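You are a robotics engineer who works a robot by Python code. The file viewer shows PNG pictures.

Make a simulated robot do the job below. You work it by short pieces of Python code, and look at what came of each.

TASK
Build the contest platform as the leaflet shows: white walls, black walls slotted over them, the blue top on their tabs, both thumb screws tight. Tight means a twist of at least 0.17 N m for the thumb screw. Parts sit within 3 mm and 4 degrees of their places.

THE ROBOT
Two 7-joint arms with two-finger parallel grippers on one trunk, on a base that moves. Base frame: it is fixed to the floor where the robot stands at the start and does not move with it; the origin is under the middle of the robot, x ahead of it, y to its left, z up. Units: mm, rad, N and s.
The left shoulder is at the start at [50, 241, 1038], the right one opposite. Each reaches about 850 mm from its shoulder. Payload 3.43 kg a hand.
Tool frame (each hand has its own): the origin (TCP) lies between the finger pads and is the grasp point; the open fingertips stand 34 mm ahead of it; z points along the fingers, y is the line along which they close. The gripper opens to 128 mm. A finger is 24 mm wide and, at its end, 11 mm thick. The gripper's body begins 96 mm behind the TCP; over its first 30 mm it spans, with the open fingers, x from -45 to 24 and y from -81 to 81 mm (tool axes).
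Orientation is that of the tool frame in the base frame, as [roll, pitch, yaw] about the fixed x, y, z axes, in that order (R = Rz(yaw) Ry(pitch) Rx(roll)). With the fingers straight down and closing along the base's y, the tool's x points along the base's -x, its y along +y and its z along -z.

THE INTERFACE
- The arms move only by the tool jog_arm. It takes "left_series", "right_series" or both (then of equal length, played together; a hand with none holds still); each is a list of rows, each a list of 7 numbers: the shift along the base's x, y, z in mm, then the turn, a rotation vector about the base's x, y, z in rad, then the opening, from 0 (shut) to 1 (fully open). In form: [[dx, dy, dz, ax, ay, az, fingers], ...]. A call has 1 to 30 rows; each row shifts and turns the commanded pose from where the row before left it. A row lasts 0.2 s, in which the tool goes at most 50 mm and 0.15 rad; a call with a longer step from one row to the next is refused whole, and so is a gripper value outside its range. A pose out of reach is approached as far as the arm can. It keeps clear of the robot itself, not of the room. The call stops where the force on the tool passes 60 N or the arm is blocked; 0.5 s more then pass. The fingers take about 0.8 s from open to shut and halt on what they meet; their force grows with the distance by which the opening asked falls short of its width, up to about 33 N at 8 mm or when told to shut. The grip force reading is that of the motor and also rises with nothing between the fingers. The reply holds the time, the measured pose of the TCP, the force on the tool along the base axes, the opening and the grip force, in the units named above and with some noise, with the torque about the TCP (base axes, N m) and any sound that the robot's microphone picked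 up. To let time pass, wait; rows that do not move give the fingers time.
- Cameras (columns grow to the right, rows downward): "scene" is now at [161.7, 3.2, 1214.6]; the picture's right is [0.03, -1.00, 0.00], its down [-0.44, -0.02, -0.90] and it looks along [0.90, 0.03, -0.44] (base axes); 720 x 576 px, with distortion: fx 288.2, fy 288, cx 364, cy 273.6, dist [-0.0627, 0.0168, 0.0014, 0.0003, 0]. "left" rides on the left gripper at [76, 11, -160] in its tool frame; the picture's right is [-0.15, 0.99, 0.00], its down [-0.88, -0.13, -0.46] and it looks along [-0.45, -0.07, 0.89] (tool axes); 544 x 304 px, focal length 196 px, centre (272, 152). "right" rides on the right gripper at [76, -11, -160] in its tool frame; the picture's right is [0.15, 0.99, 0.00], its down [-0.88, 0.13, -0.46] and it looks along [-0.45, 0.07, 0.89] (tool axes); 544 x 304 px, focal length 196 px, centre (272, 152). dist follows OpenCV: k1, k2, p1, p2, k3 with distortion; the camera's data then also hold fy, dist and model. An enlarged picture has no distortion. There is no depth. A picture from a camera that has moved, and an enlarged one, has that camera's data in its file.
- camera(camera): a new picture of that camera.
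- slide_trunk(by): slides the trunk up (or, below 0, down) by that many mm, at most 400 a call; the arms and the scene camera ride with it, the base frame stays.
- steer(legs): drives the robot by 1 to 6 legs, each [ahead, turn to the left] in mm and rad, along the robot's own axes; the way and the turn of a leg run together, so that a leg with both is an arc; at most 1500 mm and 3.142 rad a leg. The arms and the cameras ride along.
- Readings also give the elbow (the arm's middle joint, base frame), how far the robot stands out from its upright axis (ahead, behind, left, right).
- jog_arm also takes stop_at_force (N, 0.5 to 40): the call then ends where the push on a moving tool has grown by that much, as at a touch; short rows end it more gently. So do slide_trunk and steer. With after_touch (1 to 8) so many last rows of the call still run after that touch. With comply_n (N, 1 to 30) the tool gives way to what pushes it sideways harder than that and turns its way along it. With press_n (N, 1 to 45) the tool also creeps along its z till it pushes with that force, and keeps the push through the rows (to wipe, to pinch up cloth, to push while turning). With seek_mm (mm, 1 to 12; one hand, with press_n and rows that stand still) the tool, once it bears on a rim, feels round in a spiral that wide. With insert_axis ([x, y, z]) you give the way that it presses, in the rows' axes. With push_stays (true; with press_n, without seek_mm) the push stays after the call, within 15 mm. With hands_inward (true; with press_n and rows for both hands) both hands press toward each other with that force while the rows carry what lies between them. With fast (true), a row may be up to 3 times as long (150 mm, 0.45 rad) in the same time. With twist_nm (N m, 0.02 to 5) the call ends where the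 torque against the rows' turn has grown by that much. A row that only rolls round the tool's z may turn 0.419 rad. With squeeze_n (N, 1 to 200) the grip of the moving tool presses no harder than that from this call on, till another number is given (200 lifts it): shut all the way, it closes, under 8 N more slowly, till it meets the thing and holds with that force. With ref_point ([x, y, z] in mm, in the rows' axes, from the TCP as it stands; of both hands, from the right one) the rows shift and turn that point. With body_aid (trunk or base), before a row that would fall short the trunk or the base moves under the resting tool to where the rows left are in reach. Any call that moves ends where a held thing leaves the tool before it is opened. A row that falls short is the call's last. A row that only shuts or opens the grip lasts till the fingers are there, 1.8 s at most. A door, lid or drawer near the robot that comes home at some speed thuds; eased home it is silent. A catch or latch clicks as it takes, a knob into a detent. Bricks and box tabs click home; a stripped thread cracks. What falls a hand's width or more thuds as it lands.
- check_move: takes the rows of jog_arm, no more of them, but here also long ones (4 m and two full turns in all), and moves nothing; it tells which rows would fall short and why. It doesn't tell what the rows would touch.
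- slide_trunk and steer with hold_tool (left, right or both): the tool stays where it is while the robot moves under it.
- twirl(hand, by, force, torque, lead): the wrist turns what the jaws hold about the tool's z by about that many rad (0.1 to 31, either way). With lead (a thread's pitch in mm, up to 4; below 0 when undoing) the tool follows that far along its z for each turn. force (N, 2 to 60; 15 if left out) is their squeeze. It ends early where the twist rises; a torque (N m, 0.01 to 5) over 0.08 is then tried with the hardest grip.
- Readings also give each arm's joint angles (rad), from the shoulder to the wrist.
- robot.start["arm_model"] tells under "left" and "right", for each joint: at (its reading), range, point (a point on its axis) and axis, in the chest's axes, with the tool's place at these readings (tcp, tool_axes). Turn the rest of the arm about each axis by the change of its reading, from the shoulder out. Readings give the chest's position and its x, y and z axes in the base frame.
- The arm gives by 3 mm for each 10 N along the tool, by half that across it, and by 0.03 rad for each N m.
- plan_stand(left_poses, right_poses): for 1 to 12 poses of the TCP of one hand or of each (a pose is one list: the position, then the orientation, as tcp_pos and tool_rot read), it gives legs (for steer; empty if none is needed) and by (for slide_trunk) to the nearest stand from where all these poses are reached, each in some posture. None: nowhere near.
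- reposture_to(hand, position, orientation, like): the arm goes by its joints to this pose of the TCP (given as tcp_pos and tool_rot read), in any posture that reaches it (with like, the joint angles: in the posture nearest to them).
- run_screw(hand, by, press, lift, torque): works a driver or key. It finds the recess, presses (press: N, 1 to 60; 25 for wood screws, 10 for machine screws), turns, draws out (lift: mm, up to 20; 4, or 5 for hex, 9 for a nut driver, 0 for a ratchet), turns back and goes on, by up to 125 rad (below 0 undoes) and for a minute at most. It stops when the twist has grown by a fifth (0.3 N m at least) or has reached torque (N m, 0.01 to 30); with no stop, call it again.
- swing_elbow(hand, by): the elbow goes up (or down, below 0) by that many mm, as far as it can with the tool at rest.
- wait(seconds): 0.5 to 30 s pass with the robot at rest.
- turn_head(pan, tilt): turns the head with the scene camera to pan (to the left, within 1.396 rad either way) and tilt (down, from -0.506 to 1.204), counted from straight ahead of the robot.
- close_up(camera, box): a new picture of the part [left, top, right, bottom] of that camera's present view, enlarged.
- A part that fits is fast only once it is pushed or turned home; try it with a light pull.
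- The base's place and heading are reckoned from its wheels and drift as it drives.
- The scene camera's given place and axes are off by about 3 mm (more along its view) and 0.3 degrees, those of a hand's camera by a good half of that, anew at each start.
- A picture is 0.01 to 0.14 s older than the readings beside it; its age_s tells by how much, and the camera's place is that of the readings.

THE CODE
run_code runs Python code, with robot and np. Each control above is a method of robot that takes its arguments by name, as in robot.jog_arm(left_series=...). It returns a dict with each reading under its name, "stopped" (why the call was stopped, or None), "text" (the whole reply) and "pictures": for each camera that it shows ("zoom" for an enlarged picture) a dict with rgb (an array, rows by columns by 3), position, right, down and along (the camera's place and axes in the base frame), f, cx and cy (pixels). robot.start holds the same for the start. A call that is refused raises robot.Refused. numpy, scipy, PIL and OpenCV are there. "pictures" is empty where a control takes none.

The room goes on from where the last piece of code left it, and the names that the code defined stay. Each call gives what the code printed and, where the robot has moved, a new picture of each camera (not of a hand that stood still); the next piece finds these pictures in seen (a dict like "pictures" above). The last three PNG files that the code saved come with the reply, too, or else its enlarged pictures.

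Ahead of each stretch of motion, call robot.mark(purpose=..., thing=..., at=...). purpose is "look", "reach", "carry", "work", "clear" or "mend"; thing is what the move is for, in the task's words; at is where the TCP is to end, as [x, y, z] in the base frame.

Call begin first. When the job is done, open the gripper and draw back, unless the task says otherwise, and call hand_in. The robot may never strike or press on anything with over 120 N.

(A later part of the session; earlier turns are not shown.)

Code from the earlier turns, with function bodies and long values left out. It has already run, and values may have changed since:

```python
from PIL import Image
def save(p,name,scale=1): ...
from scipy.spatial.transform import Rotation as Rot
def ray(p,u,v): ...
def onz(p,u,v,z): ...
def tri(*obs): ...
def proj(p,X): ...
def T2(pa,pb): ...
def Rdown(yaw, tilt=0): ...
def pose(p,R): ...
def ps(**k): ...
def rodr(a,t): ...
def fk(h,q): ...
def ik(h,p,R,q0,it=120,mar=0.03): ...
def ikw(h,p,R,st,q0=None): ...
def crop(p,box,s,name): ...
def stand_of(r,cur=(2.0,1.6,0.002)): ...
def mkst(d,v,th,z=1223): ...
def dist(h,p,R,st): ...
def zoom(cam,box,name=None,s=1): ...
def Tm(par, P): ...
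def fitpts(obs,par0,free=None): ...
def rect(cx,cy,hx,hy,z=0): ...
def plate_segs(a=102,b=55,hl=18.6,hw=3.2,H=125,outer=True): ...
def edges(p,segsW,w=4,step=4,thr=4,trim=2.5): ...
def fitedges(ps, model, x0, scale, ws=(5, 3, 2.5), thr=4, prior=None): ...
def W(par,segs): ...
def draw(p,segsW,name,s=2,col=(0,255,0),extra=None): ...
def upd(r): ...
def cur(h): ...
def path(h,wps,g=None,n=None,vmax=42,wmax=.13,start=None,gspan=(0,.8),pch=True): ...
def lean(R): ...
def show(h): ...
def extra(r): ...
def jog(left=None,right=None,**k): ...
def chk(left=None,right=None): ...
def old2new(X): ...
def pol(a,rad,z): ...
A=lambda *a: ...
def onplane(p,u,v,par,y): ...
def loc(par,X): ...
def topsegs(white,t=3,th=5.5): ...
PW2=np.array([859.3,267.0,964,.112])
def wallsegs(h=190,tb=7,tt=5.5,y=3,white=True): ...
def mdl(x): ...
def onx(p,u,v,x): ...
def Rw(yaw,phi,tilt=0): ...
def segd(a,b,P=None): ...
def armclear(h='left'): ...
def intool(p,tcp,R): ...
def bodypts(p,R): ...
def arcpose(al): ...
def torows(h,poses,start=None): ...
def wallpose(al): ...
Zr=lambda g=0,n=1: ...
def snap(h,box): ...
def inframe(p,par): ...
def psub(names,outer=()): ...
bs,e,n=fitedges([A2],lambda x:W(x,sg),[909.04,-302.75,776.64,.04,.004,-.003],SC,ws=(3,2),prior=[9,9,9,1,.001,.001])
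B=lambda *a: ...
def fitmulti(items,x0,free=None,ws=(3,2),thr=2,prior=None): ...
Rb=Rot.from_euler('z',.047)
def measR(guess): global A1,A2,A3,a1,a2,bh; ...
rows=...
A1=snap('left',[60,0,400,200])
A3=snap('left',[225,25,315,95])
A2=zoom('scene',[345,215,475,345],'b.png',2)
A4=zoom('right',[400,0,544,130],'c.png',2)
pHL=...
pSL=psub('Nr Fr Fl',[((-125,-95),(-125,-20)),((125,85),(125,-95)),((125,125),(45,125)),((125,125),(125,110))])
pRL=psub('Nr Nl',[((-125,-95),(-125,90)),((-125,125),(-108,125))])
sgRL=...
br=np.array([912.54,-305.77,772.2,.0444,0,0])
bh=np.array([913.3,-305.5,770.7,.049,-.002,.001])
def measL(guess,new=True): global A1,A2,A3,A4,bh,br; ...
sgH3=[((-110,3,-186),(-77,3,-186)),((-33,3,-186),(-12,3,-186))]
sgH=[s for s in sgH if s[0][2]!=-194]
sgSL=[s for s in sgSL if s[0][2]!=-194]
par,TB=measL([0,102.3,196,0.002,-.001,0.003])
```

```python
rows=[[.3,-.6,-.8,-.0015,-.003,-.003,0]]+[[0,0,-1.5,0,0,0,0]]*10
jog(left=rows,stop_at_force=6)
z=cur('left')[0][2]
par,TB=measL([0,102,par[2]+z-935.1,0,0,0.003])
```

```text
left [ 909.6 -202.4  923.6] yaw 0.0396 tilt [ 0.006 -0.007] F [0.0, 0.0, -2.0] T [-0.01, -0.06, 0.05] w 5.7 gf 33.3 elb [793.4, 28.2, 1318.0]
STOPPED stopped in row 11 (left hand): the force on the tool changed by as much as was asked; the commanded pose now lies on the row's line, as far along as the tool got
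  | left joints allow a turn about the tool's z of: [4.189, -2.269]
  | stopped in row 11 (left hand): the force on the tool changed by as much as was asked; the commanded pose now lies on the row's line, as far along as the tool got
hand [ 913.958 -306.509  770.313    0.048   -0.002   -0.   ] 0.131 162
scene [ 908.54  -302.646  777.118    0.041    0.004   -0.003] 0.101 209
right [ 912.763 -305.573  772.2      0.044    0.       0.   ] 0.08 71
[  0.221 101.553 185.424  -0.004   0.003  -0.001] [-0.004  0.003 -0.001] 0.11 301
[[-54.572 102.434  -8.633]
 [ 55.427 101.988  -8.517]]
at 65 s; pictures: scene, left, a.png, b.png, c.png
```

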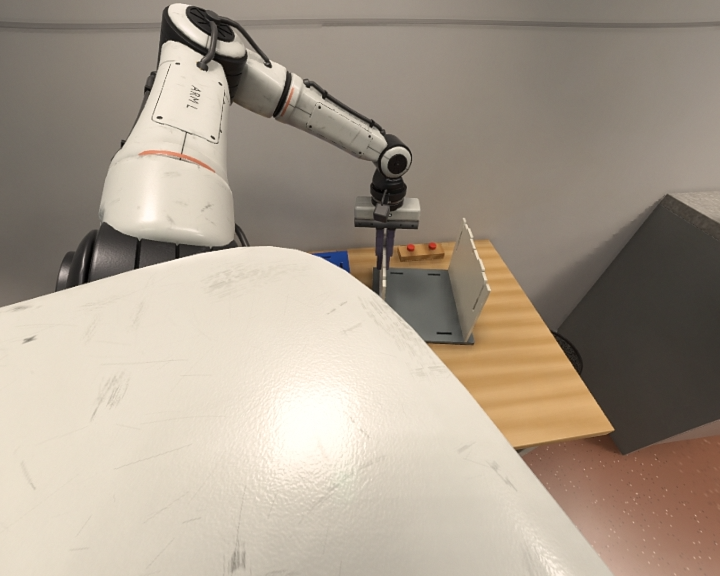

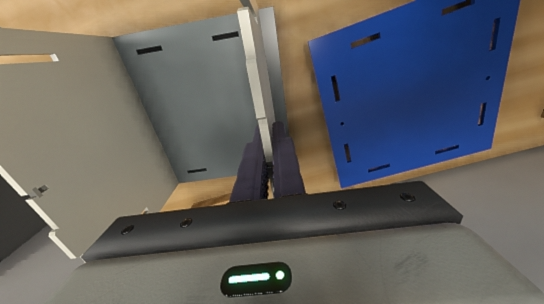

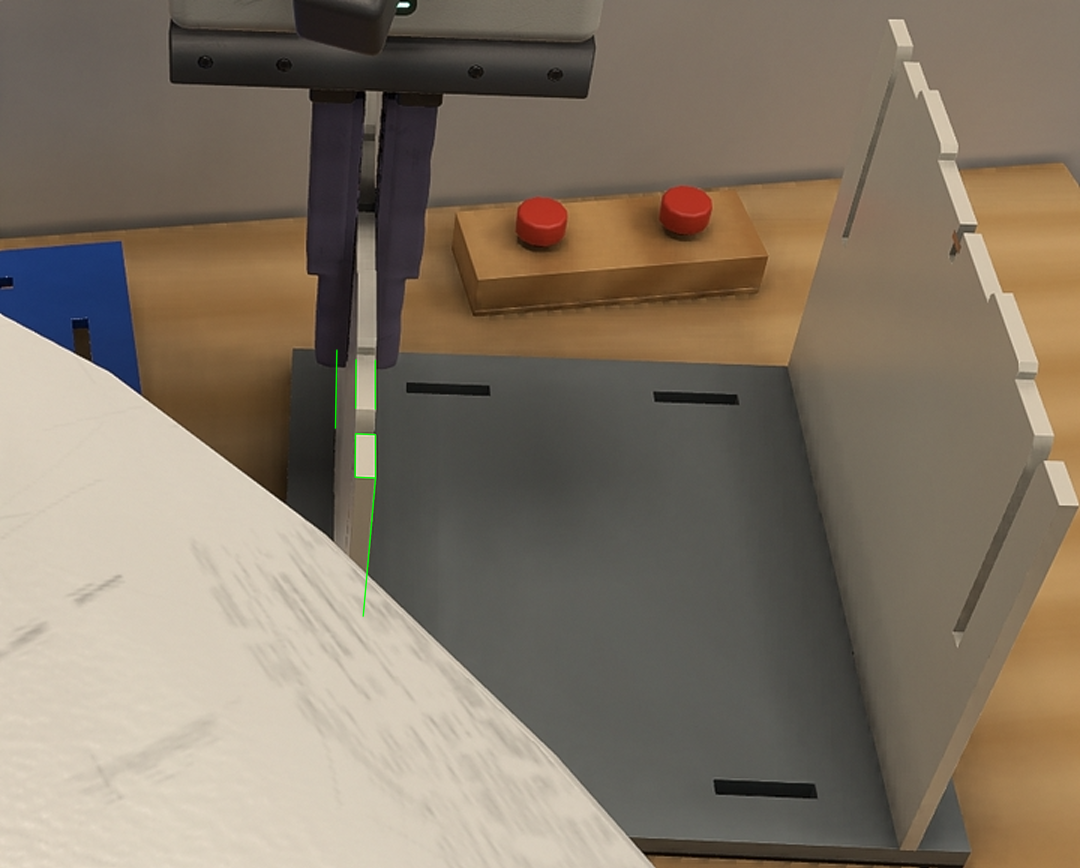

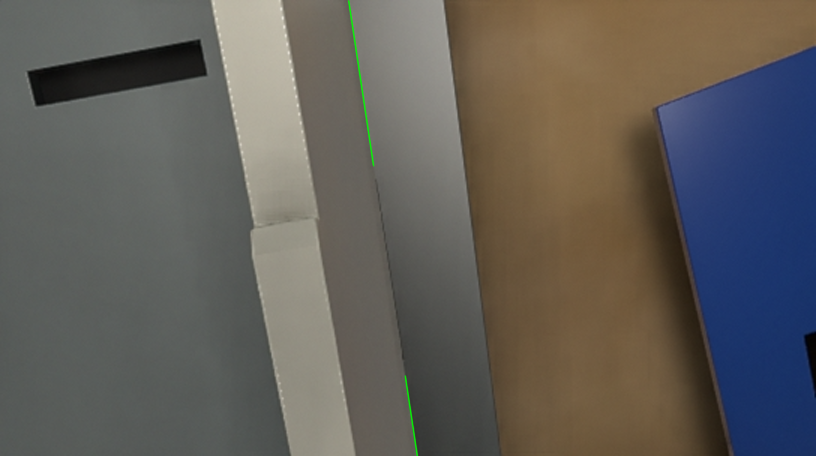

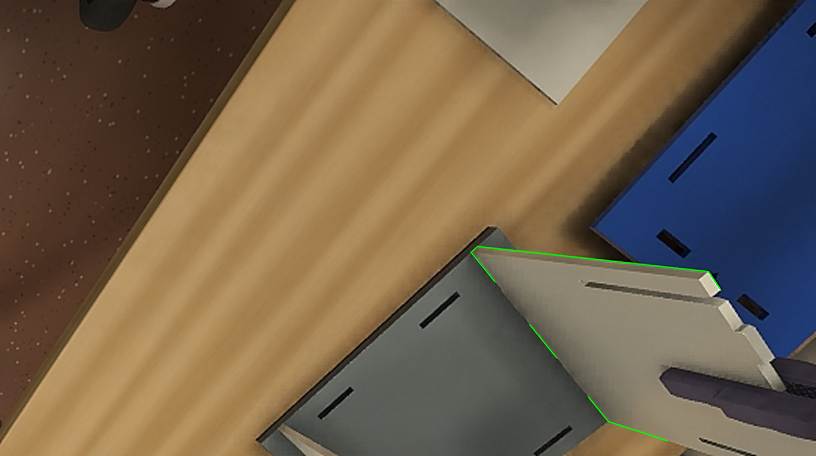

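```python
SEAT_L=cur('left');p0=SEAT_L[0]
robot.mark(purpose='clear',thing='second white wall',at=[float(v) for v in p0+[0,0,92]])
jog(left=Zr(34/128,2))
PB2=np.array([*Tm(PW2,[0,58,0]),.112]);tg=Tm(PB2,[0,-2,60])
rows=path('left',[(p0+[0,0,92],Rdown(.046)),(p0+[10,40,120],Rdown(.046)),([930,40,1055],Rdown(.08)),(tg+[10,-35,15],Rw(.112,.03)),(tg,Rw(.112,.036))],vmax=42)
if 'every row' in chk(left=rows):
    robot.mark(purpose='reach',thing='black wall',at=[float(v) for v in Tm(PB2,[0,2,-32])])
    jog(left=rows);armclear()
    w=snap('left',[170,0,400,200]);w1=snap('left',[200,0,380,100])
    draw(w,W(PB2,topsegs(0)),'a.png',2.5)
    A2=zoom('scene',[365,215,495,345]);b2,e,n=fitmulti([(A2,pSL)],bs,free=[0,1,3],thr=4);a2=inframe(A2,b2)
    WL,e,n=fitmulti([(a2,topsegs(1))],[0,102,185.4,0,0,0],free=[0,1,3],ws=(5,3,2));print(WL,e,n)
    WR,e,n=fitmulti([(a2,topsegs(1))],[0,-102,185.4,0,0,0],free=[0,1,3],ws=(5,3,2));print(WR,e,n)
    draw(a2,W(WL,topsegs(1)),'c.png',1.5,extra=W(WR,topsegs(1)))
```

```text
left [ 909.7 -202.5  923.6] yaw 0.0396 tilt [ 0.006 -0.007] F [0.0, -0.6, -0.2] T [0.02, -0.02, 0.03] w 34.1 gf 0.0 elb [793.4, 28.2, 1318.0]
  | left_mean force: [0.03, 0.2, -0.69]
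  | right_mean force: [-0.27, -0.09, 0.08]
  | left joints allow a turn about the tool's z of: [4.189, -2.269]
every row is in reach
left [ 852.5  320.6 1025.3] yaw 0.1155 tilt [0.034 0.007] F [-0.4, -0.4, -0.4] T [0.02, 0.02, 0.03] w 34.1 gf 0.1 elb [580.3, 212.8, 1340.5]
  | left joints allow a turn about the tool's z of: [2.793, -3.491]
leaflet clearance upper/fore/hand 259 290 246 q [1.021, 2.466, -1.702, 1.288, 2.105, -1.26, -0.164]
[  0.035 102.068 185.4    -0.004   0.      0.   ] 0.081 133
[  -0.503 -101.731  185.4      0.002    0.       0.   ] 0.086 143
at 70 s; pictures: scene, left, a.png, c.png
```

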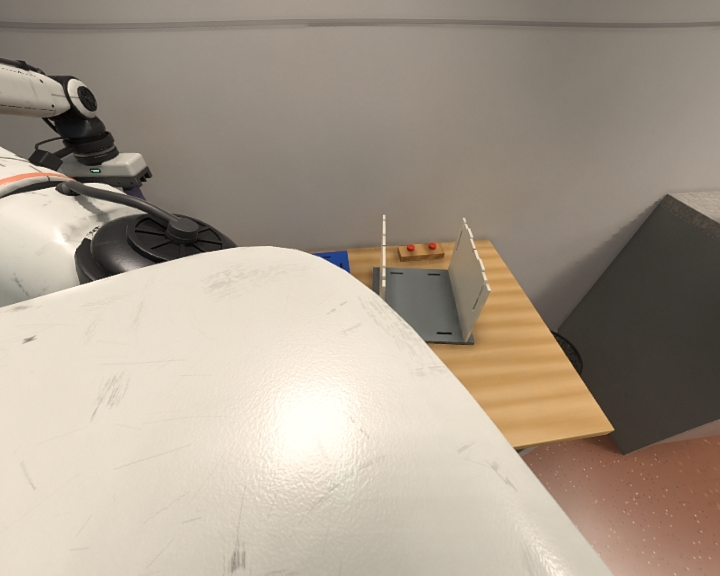

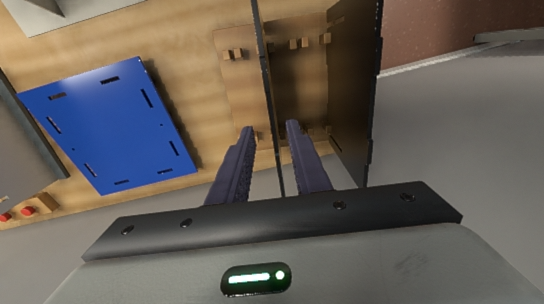

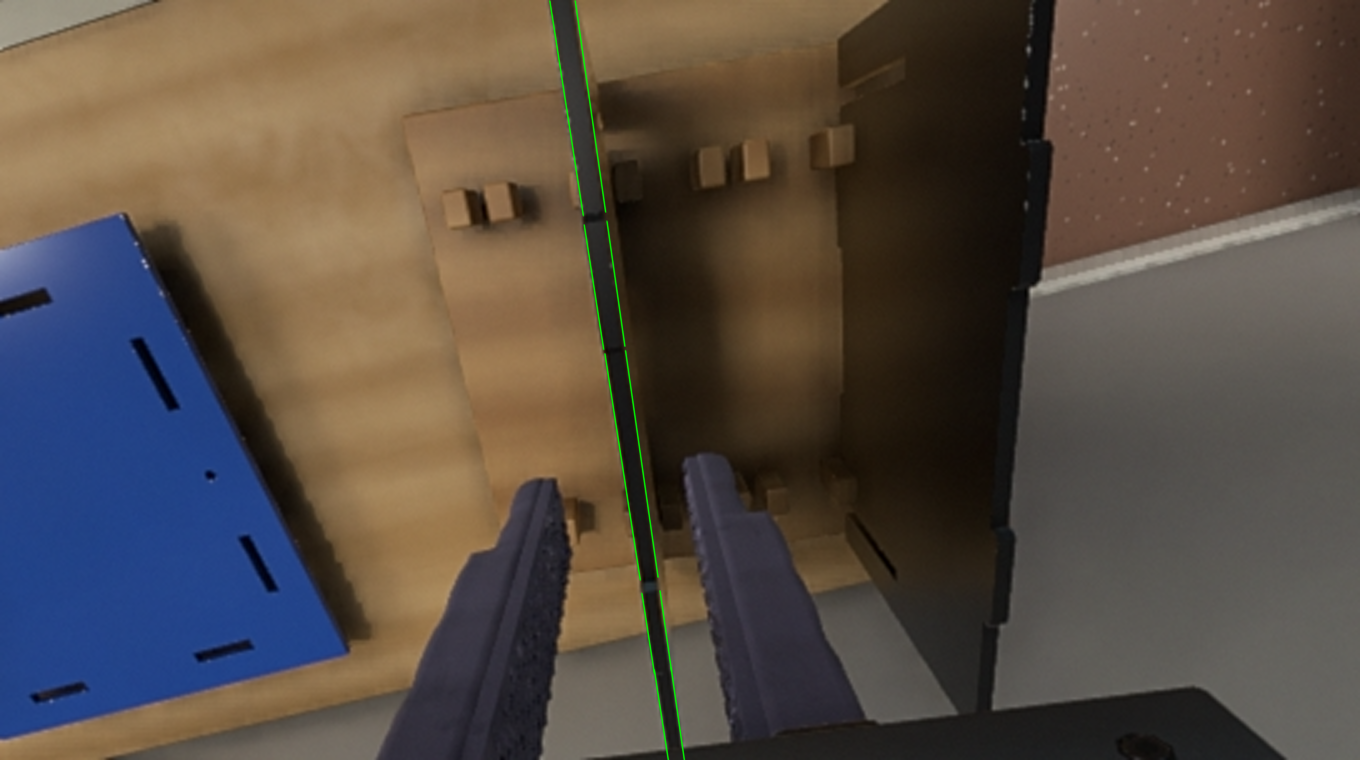

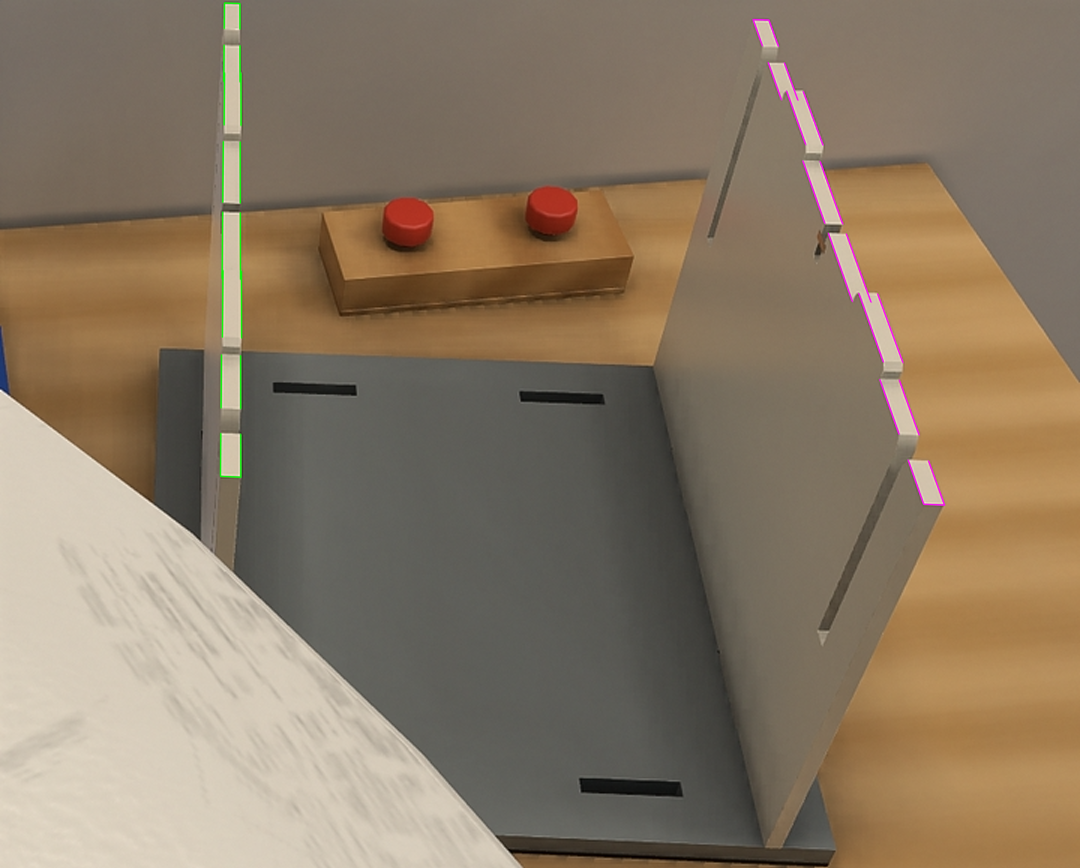

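```python
def pickwall(P0,name,dest):
    par,e,n=fitmulti([(w,topsegs(0)[:-4]),(w1,topsegs(0)[:-4])],P0,free=[1,3],thr=4);print(par,e,n)
    assert abs(par[1]-P0[1])<2 and abs(par[3]-.112)<.01
    ln=.034;WP=np.array([*par[:4],ln,0]);gp=Tm(WP,[0,.8,-32]);print(gp)
    rows=path('left',[(gp,Rw(WP[3],ln))],vmax=28,g=22/128)
    assert 'every row' in chk(left=rows)
    jog(left=rows)
    assert np.linalg.norm(cur('left')[0]-gp)<3
    jog(left=Zr(0,2))
    H0=snap('left',[130,0,400,205])
    robot.mark(purpose='carry',thing=name,at=[float(v) for v in dest])
    jog(left=[[0,.4,3,0,0,0,0]]+[[0,.4,5,-.0015,0,0,0]]*9,stop_at_force=9)
    H1=snap('left',[130,0,400,205])
    Image.fromarray(np.hstack([H0['rgb'][:,170:350],H1['rgb'][:,170:350]])).resize((360*3,304*3),Image.LANCZOS).save('a.png')
BASE=np.array([913.2,-304.6,769.6,.046])
tgtF=Tm(BASE,[102,0,154]);print(tgtF)
pickwall(PB2,'black wall',tgtF)
YB=.046-np.pi/2
p0=cur('left')[0]
rows=path('left',[([858,315,1030],Rdown(.112)),([895,190,1090],Rdown(0)),([965,-90,1150],Rdown(-1.1)),(tgtF+[-5,35,226],Rdown(YB)),(tgtF+[0,0,200],Rdown(YB))],vmax=36,wmax=.12)
print(len(rows));chk(left=rows);print(np.c_[p0+np.cumsum(np.array(rows)[:,:3],0),.11+np.cumsum(np.array(rows)[:,5])])
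```

```text
[1015.092 -299.91   923.6  ]
[852.818 324.371 964.      0.112] 0.259 233
[852.606 326.247 932.046]
every row is in reach
left [852.5 328.2 931.6] yaw 0.1164 tilt [0.029 0.009] F [0.3, -0.3, 0.1] T [0.0, -0.01, 0.01] w 21.7 gf 0.0 elb [600.5, 223.2, 1297.4]
  | left joints allow a turn about the tool's z of: [2.793, -3.491]
left [852.2 328.1 931.5] yaw 0.1117 tilt [ 0.028 -0.001] F [0.0, -0.6, -0.1] T [-0.06, 0.01, -0.04] w 5.8 gf 33.1 elb [599.7, 226.4, 1300.2]
  | left_mean force: [-0.06, -0.23, -0.09]
  | right_mean force: [-0.06, 0.13, 0.23]
  | left joints allow a turn about the tool's z of: [2.793, -3.491]
left [852.3 331.5 979.2] yaw 0.1146 tilt [ 0.016 -0.   ] F [-0.4, -0.4, -2.6] T [-0.02, -0.02, 0.03] w 5.8 gf 32.8 elb [590.3, 222.4, 1316.0]
  | left joints allow a turn about the tool's z of: [2.793, -3.491]
24
every row is in reach
[[ 853.258  329.01   992.995    0.11 ]
 [ 856.125  320.627 1019.62     0.108]
 [ 863.117  298.967 1045.756    0.1  ]
 [ 872.111  269.402 1062.354    0.079]
 [ 881.415  237.875 1074.735    0.05 ]
 [ 890.657  205.63  1085.187    0.015]
 [ 899.559  173.171 1095.259   -0.033]
 [ 908.112  140.664 1105.485   -0.118]
 [ 916.129  109.152 1115.181   -0.232]
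 [ 922.882   81.954 1123.096   -0.35 ]
 [ 928.972   57.039 1129.766   -0.467]
 [ 934.787   33.045 1135.502   -0.584]
 [ 940.586    9.051 1140.424   -0.701]
 [ 946.613  -15.814 1144.543   -0.818]
 [ 953.185  -42.694 1147.753   -0.935]
 [ 960.875  -73.656 1149.729   -1.052]
 [ 969.639 -107.676 1149.998   -1.159]
 [ 979.037 -141.53  1149.977   -1.266]
 [ 988.567 -175.348 1149.931   -1.369]
 [ 997.727 -209.267 1149.85    -1.457]
 [1005.915 -243.431 1149.719   -1.516]
 [1012.043 -277.03  1145.156   -1.529]
 [1014.349 -293.688 1129.752   -1.529]
 [1015.092 -299.91  1123.6     -1.529]]
at 76 s; pictures: scene, left, a.png
```

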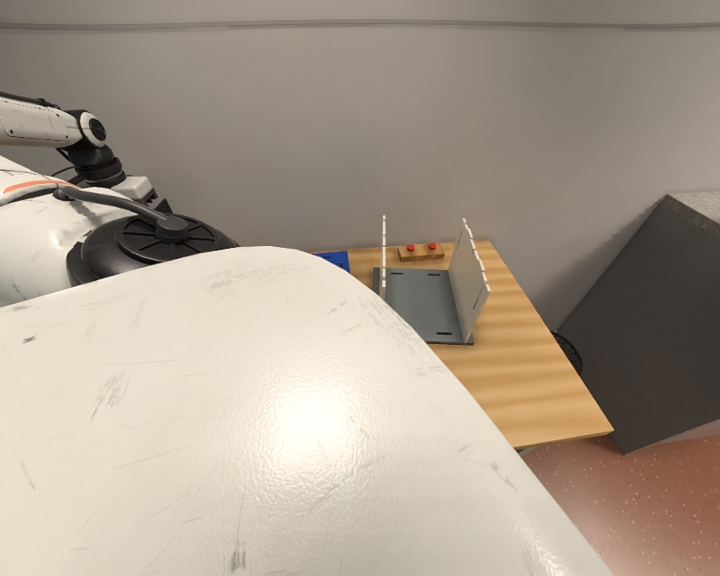

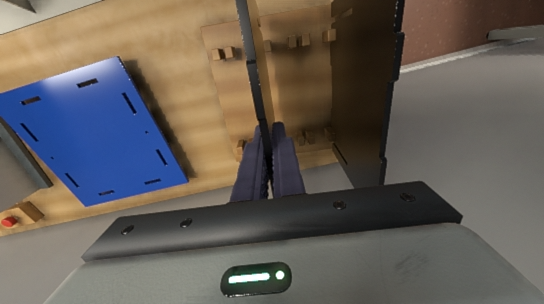

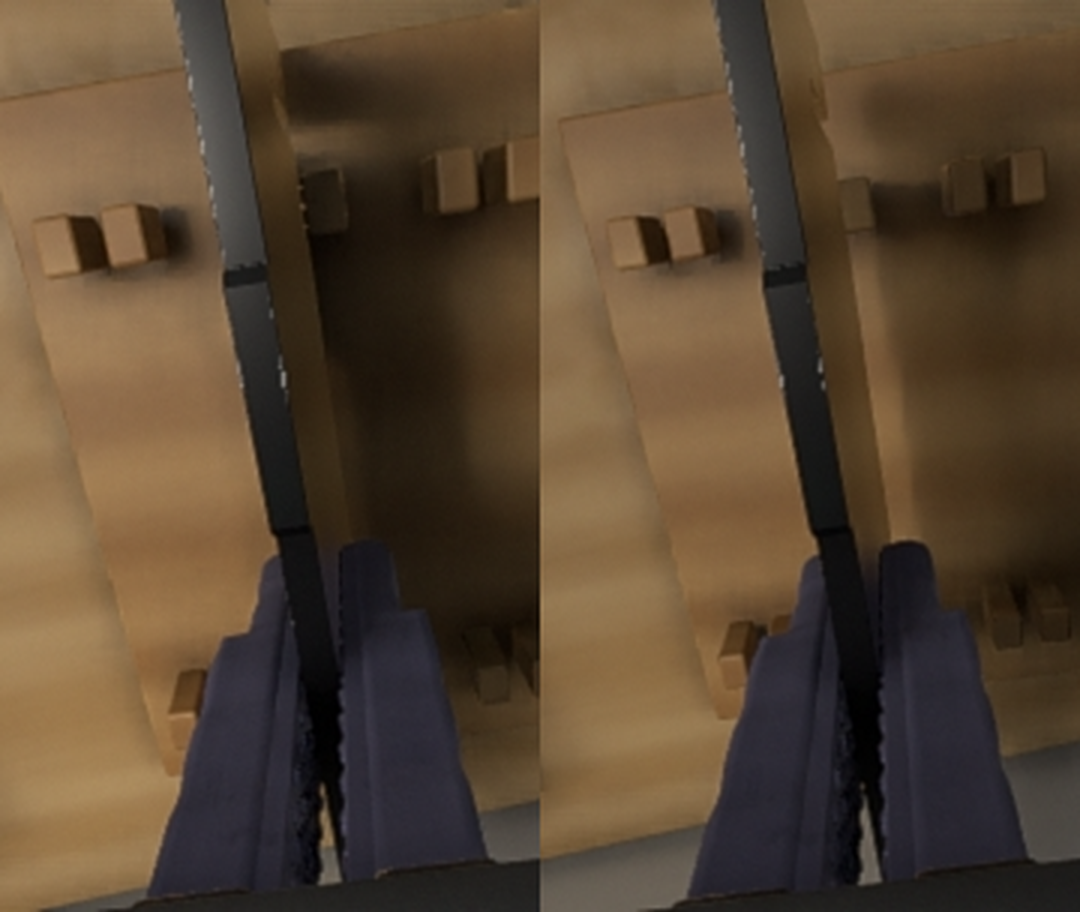

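```python
jog(left=rows);armclear()
A1=snap('left',[130,0,430,168]);save(A1,'a.png',2.5)
A3=snap('left',[215,0,305,50]);save(A3,'c.png',2)
A2=zoom('scene',[360,130,500,290],'b.png',2)
```

```text
left [1016.8 -298.9 1123.1] yaw -1.5276 tilt [ 0.004 -0.004] F [0.8, -0.2, -2.5] T [0.0, 0.01, -0.02] w 5.8 gf 32.7 elb [779.6, -106.6, 1362.2]
  | left joints allow a turn about the tool's z of: [2.269, -3.84]
leaflet clearance upper/fore/hand 252 346 386 q [-0.838, 2.384, 0.372, 0.833, 2.36, -1.51, -0.787]
at 81 s; pictures: scene, left, a.png, c.png, b.png
```

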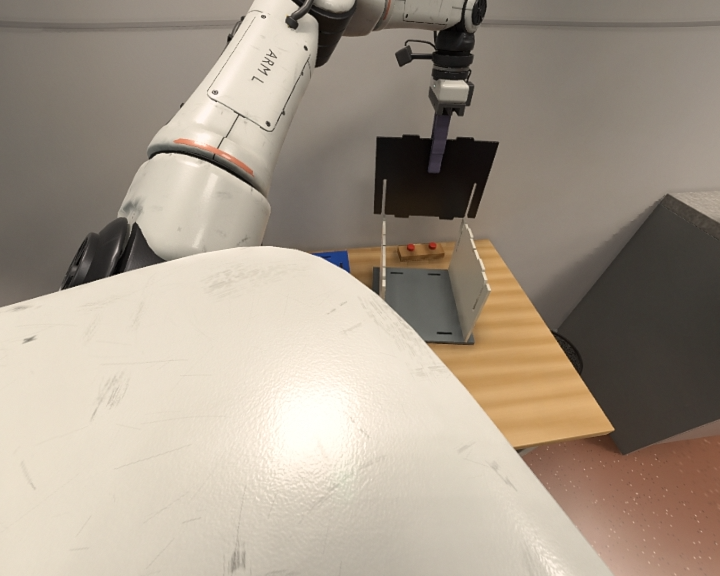

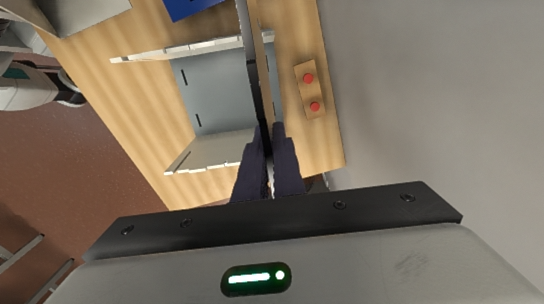

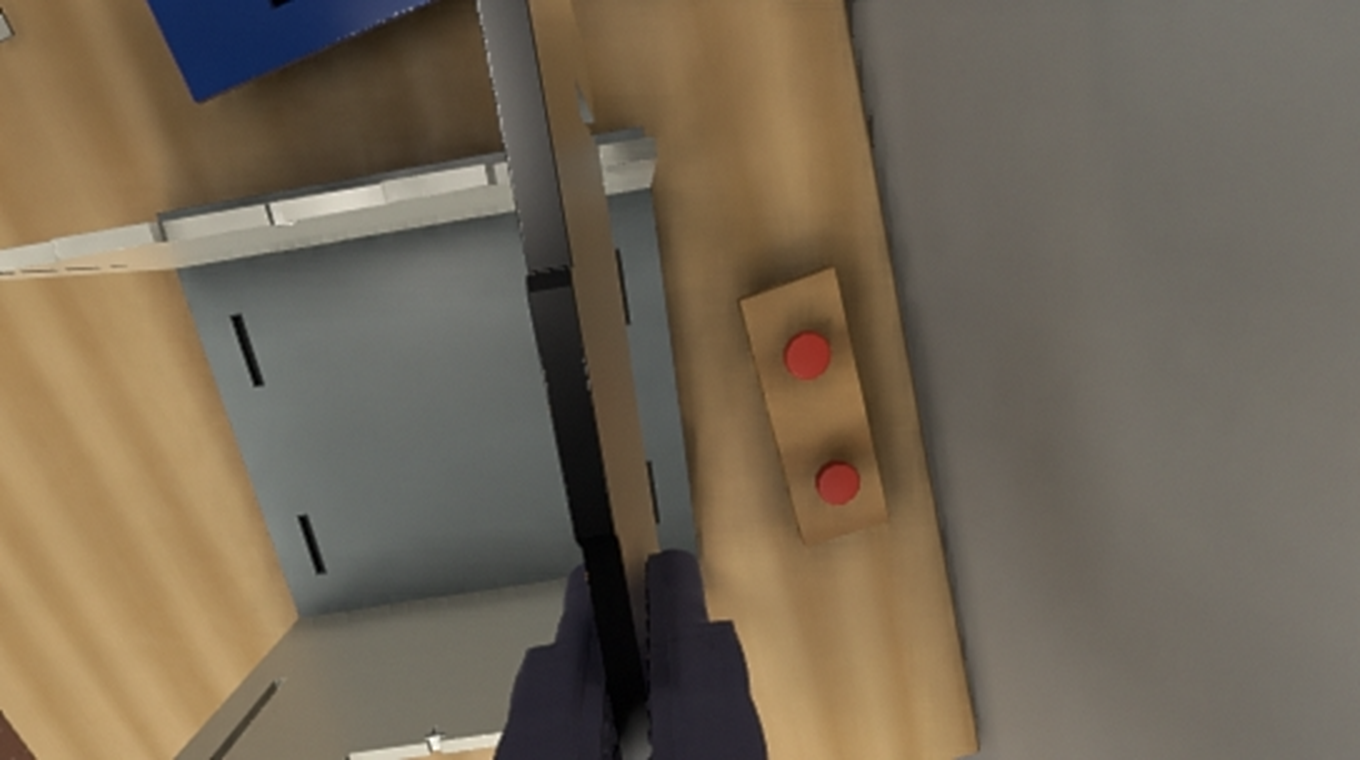

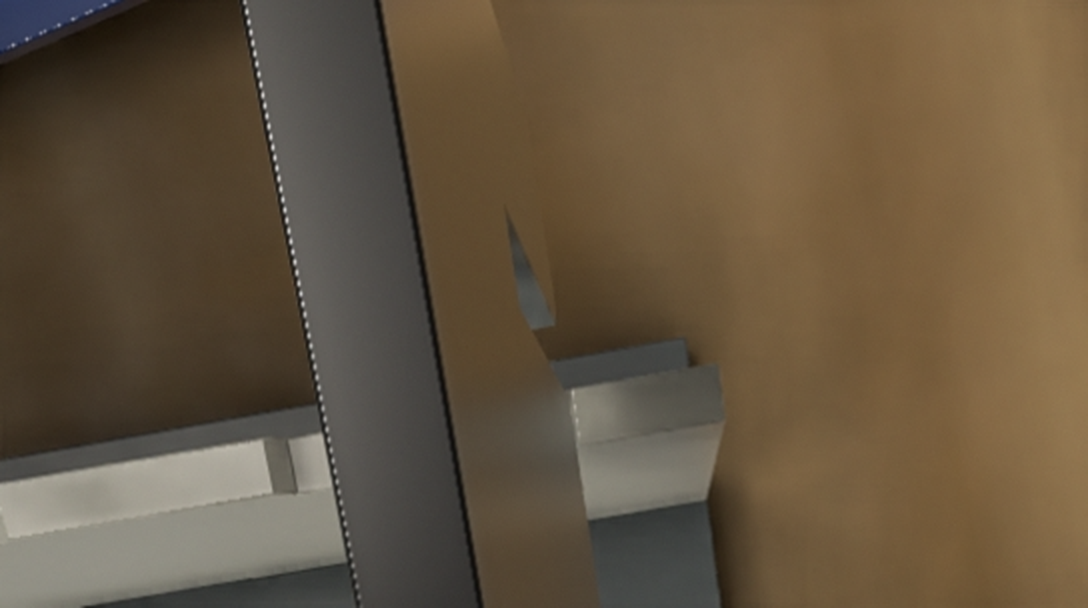

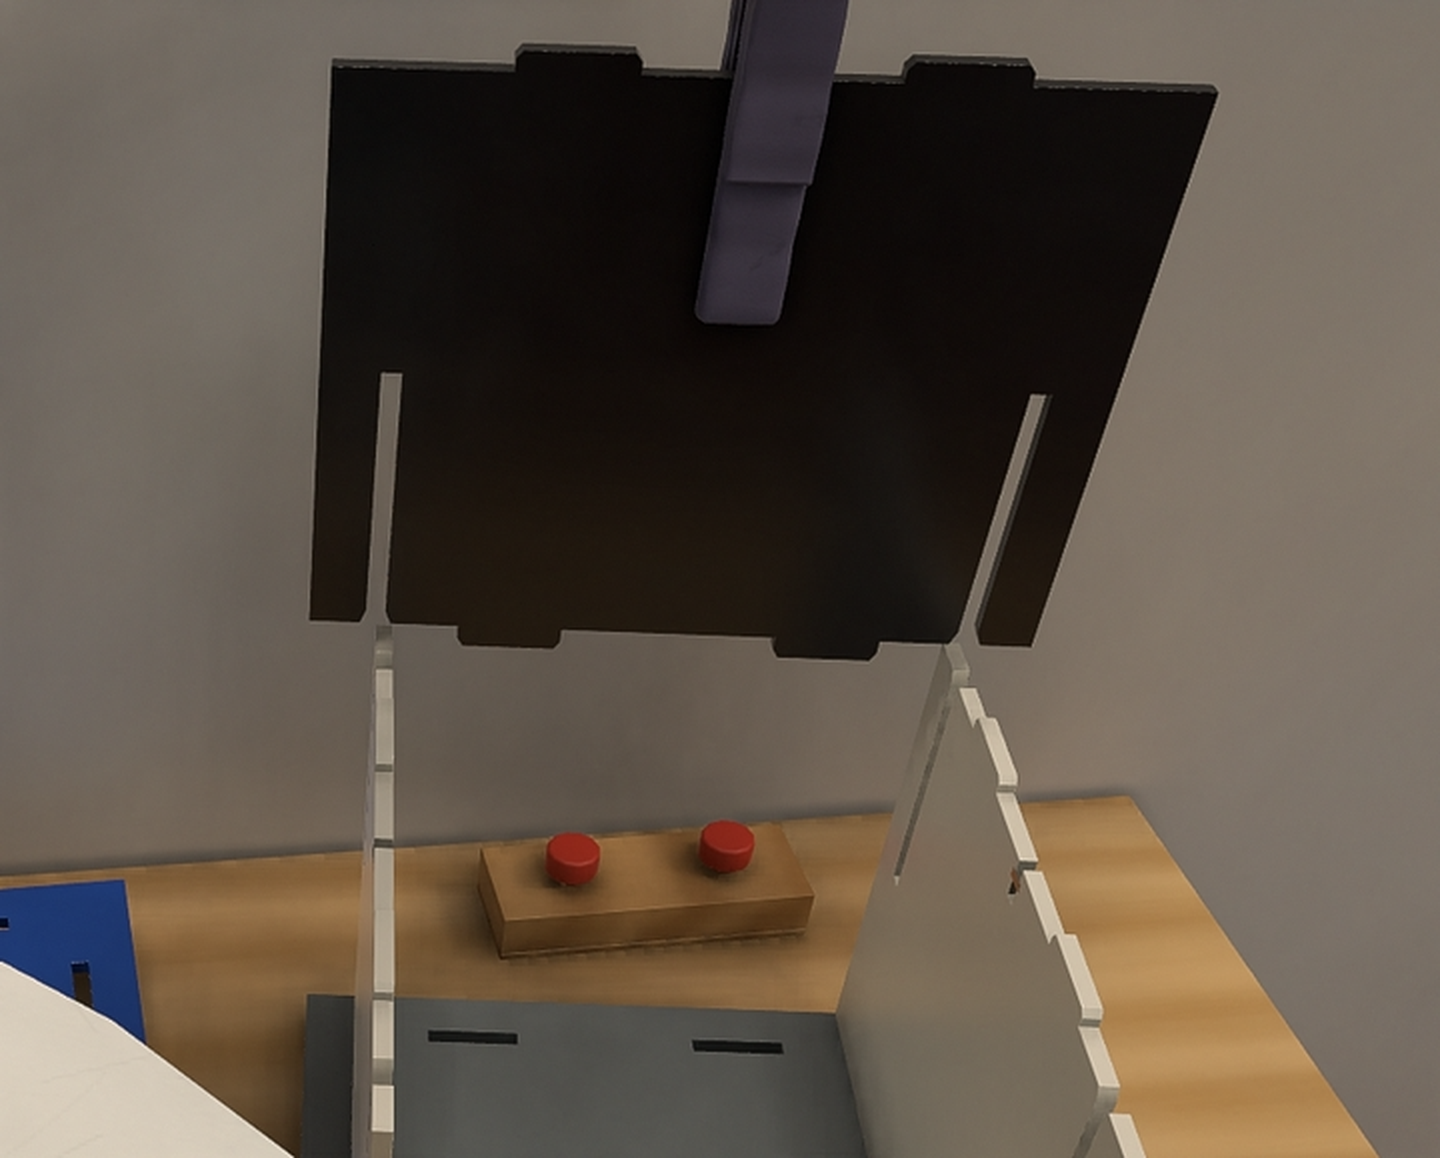

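```python
def Lw(par,segs): return [tuple(map(tuple,s)) for s in W(par,segs)]
def blacksegs(y=-3):
    s=[((-125,y,-3),(-125,y,-186)),((125,y,-3),(125,y,-186)),((-125,y,-186),(-108,y,-186)),((108,y,-186),(125,y,-186)),((-95,y,-186),(-74,y,-186)),((74,y,-186),(92,y,-186)),((-36,y,-186),(36,y,-186)),((-70,y,-194),(-40,y,-194)),((40,y,-194),(70,y,-194)),
    ((-125,3,0),(-75,3,0)),((75,3,0),(125,3,0)),((-70,3,5.6),(-40,3,5.6)),((40,3,5.6),(70,3,5.6)),((-98.7,y,-95),(-98.7,y,-180)),((98.7,y,-95),(98.7,y,-180))]
    return s
bsegH=[((-100,y,0),(-74,y,0)) for y in(-3,3)]+[((-71,y,5.6),(-39,y,5.6)) for y in(-3,3)]+[((-34,y,0),(-16,y,0)) for y in(-3,3)]+[((-94,3,-186),(-77,3,-186)),((-35,3,-186),(-15,3,-186)),((8,3,-186),(25,3,-186))]
WL=np.array([0,102.1,185.7,-.004,0,0]);WR=np.array([-.2,-101.9,185.7,.002,0,0])
refH=Lw(WL,[s for s in topsegs(1) if not(72<s[0][0]<97)])+Lw(WR,[s for s in topsegs(1) if s[1][0]<60])+psub('Nl Nr',[((125,90),(125,-90)),((-125,90),(-125,-90))])
refS=Lw(WL,topsegs(1))+Lw(WR,topsegs(1))+psub('Fl Fr')
A1w=snap('left',[90,15,340,185])
bh,e,n=fitmulti([(A1,refH),(A1w,refH)],[913.8,-305.7,770.6,.048,0,0],ws=(6,4,2),thr=4,prior=[9,9,9,1,.003,.003]);print('hand',bh,e,n)
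b2,e,n=fitmulti([(A2,refS)],bs,free=[0,1,3],thr=4);print('scene',b2,e,n)
a1=inframe(A1,bh);a2=inframe(A2,b2)
ob=[(a2,[(-125,-3,-186),(125,-3,-186),(-125,-3,0),(125,-3,0)],B((310,620),(1031,646),(332,68),(1218,94)))]
par,e=fitpts(ob,[102,0,385,-np.pi/2,0,0],free=[0,1,2,5]);print(par,e)
par[0]=loc(bh,A1['tcp'])[0]
par,e=fitpts(ob,par,free=[1,2,5]);print(par,e)
par,e,n=fitmulti([(a2,blacksegs()),(a1,bsegH)],par,ws=(5,3,2));print(par,np.round(par[3:]+[np.pi/2,0,0],4),e,n)
print(Tm(par,[(-102,0,-186),(102,0,-186)]))
draw(a1,W(par,bsegH),'a.png',2.5,extra=np.array(refH));draw(a2,W(par,blacksegs()),'b.png',1.5,extra=np.array(refS))
```

```text
hand [ 911.335 -304.055  770.27     0.049    0.001    0.002] 0.086 449
scene [ 908.239 -302.566  777.118    0.041    0.004   -0.003] 0.29 250
[107.817   1.592 383.686  -1.571   0.      0.007] 0.8107276463704572
[105.591   2.02  384.601  -1.571   0.      0.007] 1.0225140074635648
[103.603   2.144 385.168  -1.572   0.015   0.007] [-0.002  0.015  0.007] 0.112 450
[[106.471 105.525 199.954]
 [106.161 -98.469 198.431]]
at 81 s; pictures: a.png, b.png
```

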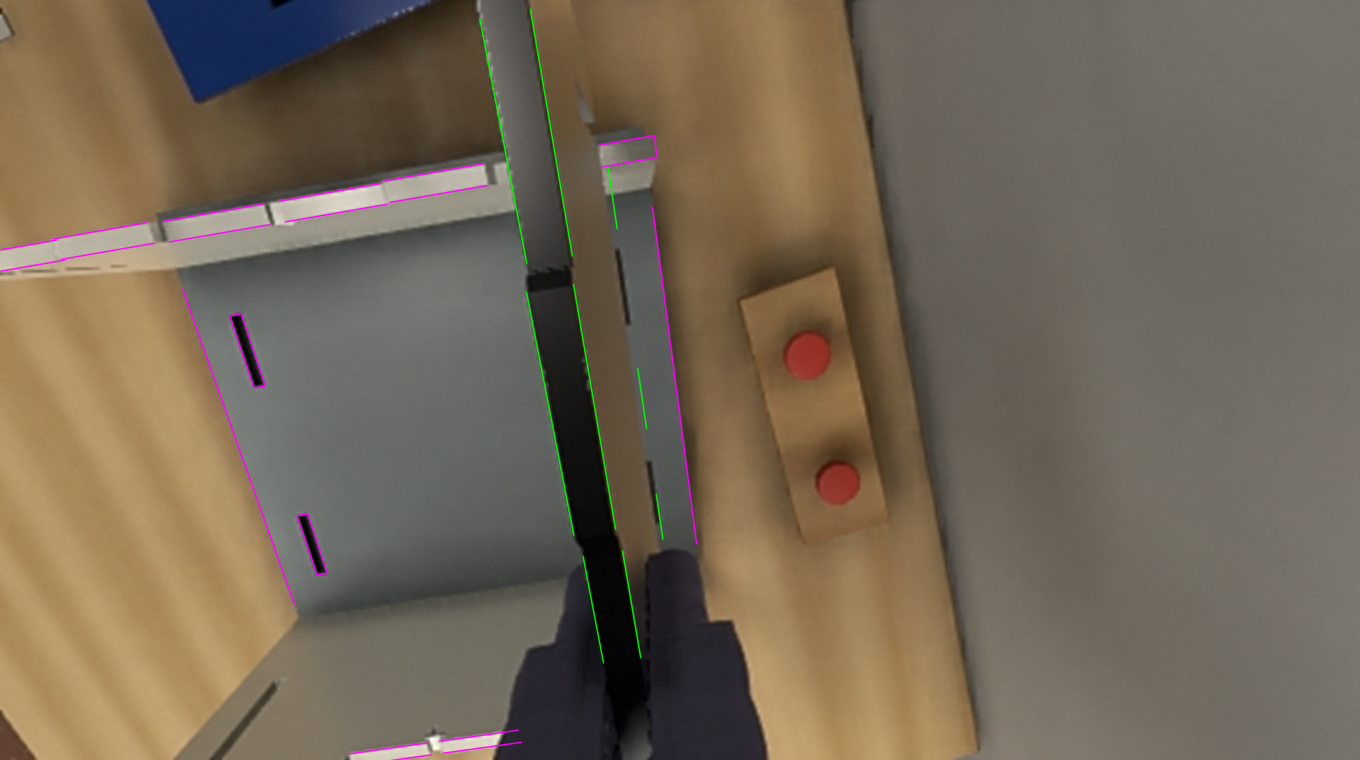

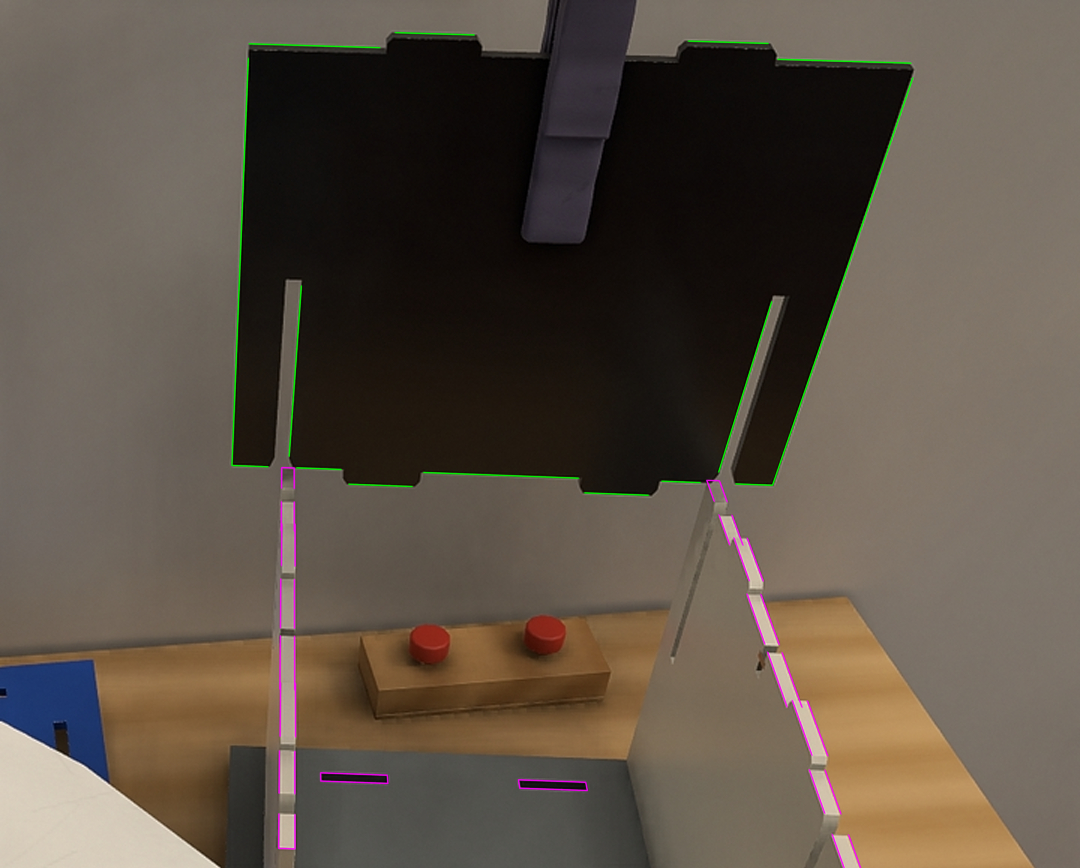

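```python
def blackfit(a1s,a2,par):
    for _ in range(2):
        par,e1,n1=fitmulti([(a,bsegH) for a in a1s],par,free=[0,3,4],ws=(5,3,2))
        par,e2,n2=fitmulti([(a2,BS)],par,free=[1,2,5],ws=(6,3,2))
    print(par,np.round(par[3:]+[np.pi/2,0,0],4),e1,n1,e2,n2);F=Tm(par,[(-102,0,-186),(102,0,-186)]);print(F);return par,F
BS=blacksegs()
par[4]=.003
par,F=blackfit([a1,inframe(A3,bh)],a2,par)
def corr(par,F,x0,dz,k=1.):
    # rotation (plate axes) to level the wall, about the TCP 154 above the foot
    rv=-Rot.from_euler('z',par[3]).apply([par[4],par[5],0])*k;rv[2]=-(par[3]+np.pi/2)*k
    d=np.array([x0,0,0])-F.mean(0);d[2]=dz;d[:2]-=np.cross(rv,[0,0,-154])[:2]
    return np.r_[Rb.apply(d),Rb.apply(rv)]
c=corr(par,F,102,-(F[:,2].mean()-189),.8);print(c)
jog(left=[list(c*.7)+[0],list(c*.3)+[0]]+Zr(0,1))
def measF(guess):
    global bh,A1,A2,A3,A1w
    A1=snap('left',[130,0,430,168]);A3=snap('left',[215,0,305,50]);A2=zoom('scene',[360,130,500,290]);A1w=snap('left',[90,15,340,185])
    bh,e,n=fitmulti([(A1,refH),(A1w,refH)],bh,ws=(6,4,2),thr=4,prior=[9,9,9,1,.003,.003]);print('hand',bh,e,n)
    b2,e,n=fitmulti([(A2,refS)],bs,free=[0,1,3],thr=4);print('scene',b2,e,n)
    a1=inframe(A1,bh);a2=inframe(A2,b2);a3=inframe(A3,bh)
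    par,F=blackfit([a1,a3],a2,np.array(guess,float))
    draw(a3,W(par,bsegH),'a.png',2,extra=np.array(refH));draw(a2,W(par,BS),'b.png',1.5)
    return par,F
par,F=measF([102,0,375,-np.pi/2,0,0])
```

```text
[103.496   2.264 385.225  -1.573   0.004   0.008] [-0.002  0.004  0.008] 0.117 238 0.326 271
[[104.53  105.727 200.038]
 [104.132 -98.266 198.427]]
[ -1.646  -2.84  -10.232  -0.006   0.003   0.002]
left [1014.5 -303.  1112.6] yaw -1.5246 tilt [-0.006  0.005] F [-0.4, 0.1, -2.6] T [0.04, -0.02, 0.02] w 5.8 gf 33.1 elb [784.8, -106.0, 1360.3]
  | left joints allow a turn about the tool's z of: [2.269, -3.84]
hand [ 911.74  -304.929  770.269    0.05     0.001    0.002] 0.09 461
scene [ 908.314 -302.671  777.118    0.041    0.004   -0.003] 0.318 246
[101.534  -0.946 375.01   -1.572  -0.004  -0.002] [-0.001 -0.004 -0.002] 0.114 244 0.329 270
[[ 100.901  100.708  188.822]
 [ 100.667 -103.291  189.202]]
at 82 s; pictures: scene, left, a.png, b.png
```

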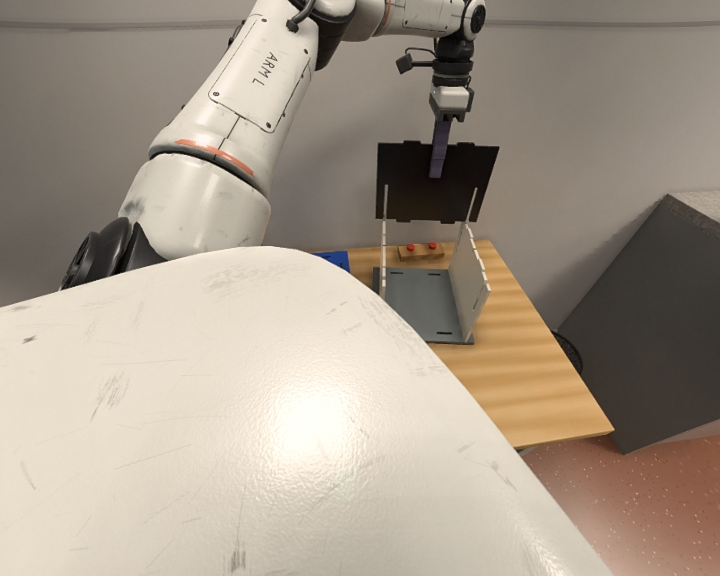

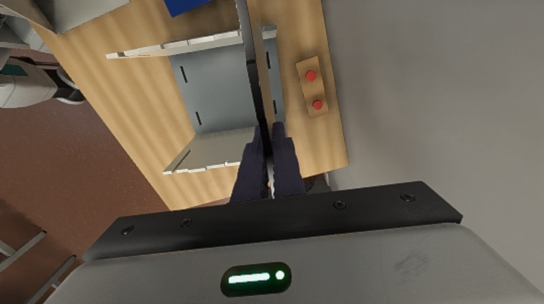

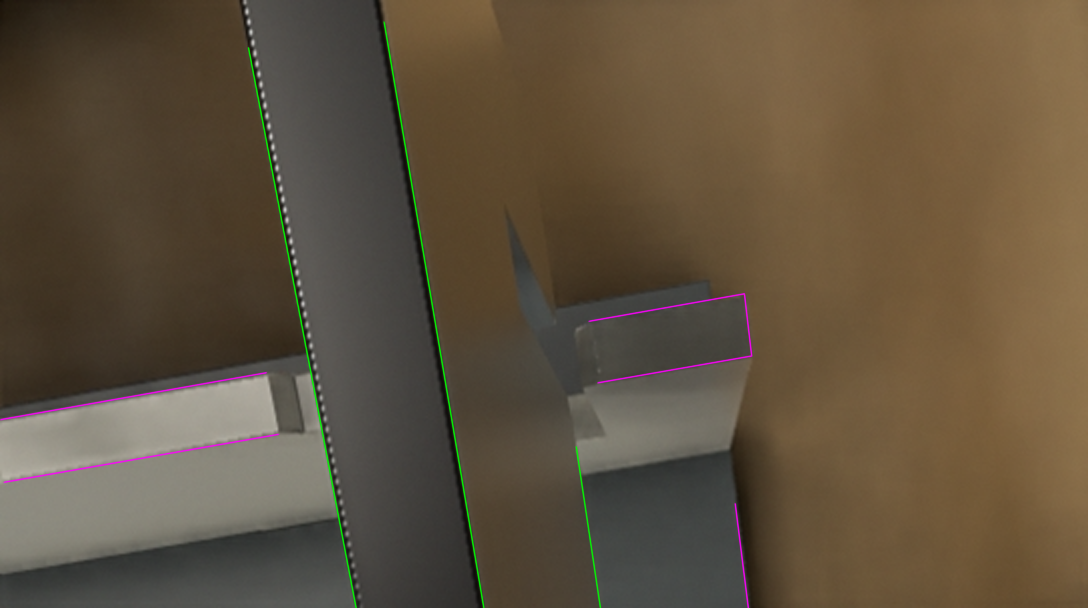

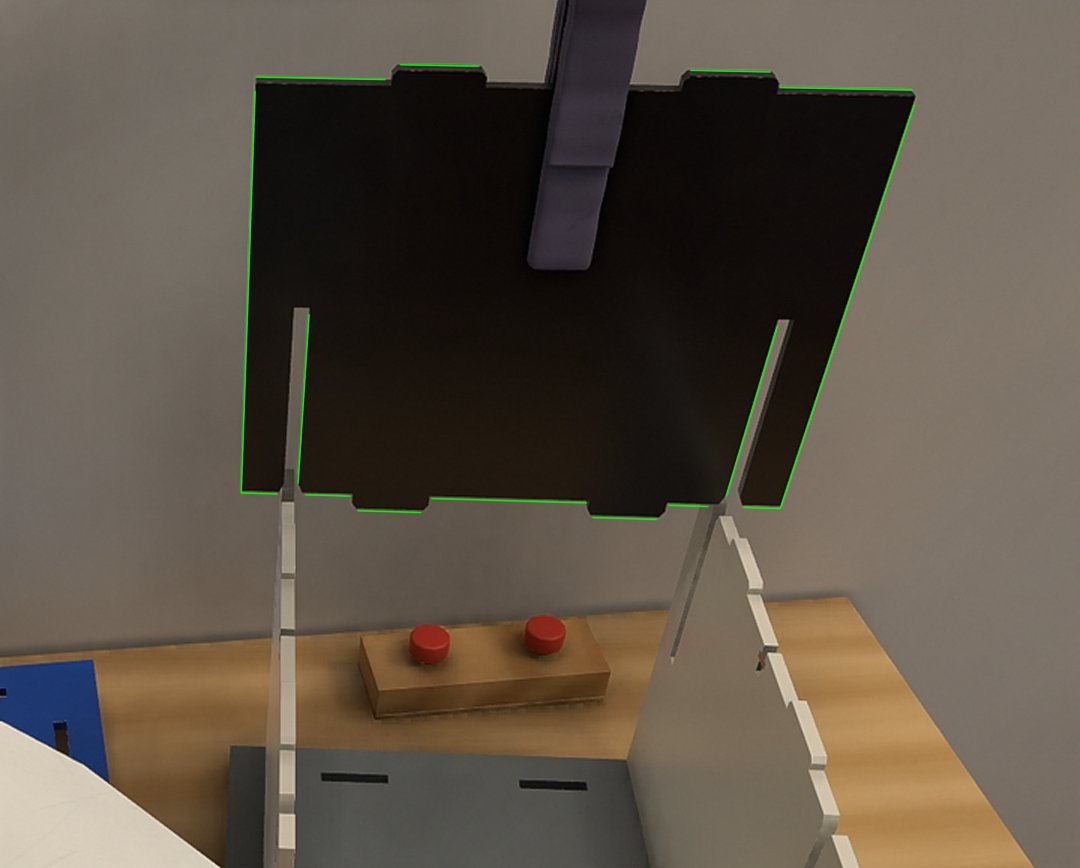

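```python
rows=[[.4,.6,-1.5,.001,-.002,0,0],[0,0,-2.5,0,0,0,0],[0,0,-3,0,0,0,0],[0,0,-4,0,0,0,0]]+[[0,0,-5,0,0,0,0]]*16
z0=cur('left')[0][2]
jog(left=rows,stop_at_force=5)
par,F=measF([102,0,par[2]+cur('left')[0][2]-z0,-np.pi/2,0,0])
```

```text
left [1016.4 -303.3 1020.9] yaw -1.5266 tilt [-0.006  0.005] F [0.1, 0.0, -3.4] T [-0.01, -0.03, 0.02] w 5.8 gf 33.0 elb [801.0, -101.2, 1327.4]
  | left joints allow a turn about the tool's z of: [2.269, -3.84]
hand [ 911.145 -306.852  771.043    0.048   -0.003    0.002] 0.107 455
scene [ 908.301 -302.894  777.118    0.04     0.004   -0.003] 0.108 239
[102.657  -0.142 283.116  -1.572  -0.005  -0.001] [-0.001 -0.005 -0.001] 0.099 250 0.162 203
[[ 101.735  101.59    96.972]
 [ 101.546 -102.41    97.267]]
at 86 s; pictures: scene, left, a.png, b.png
```

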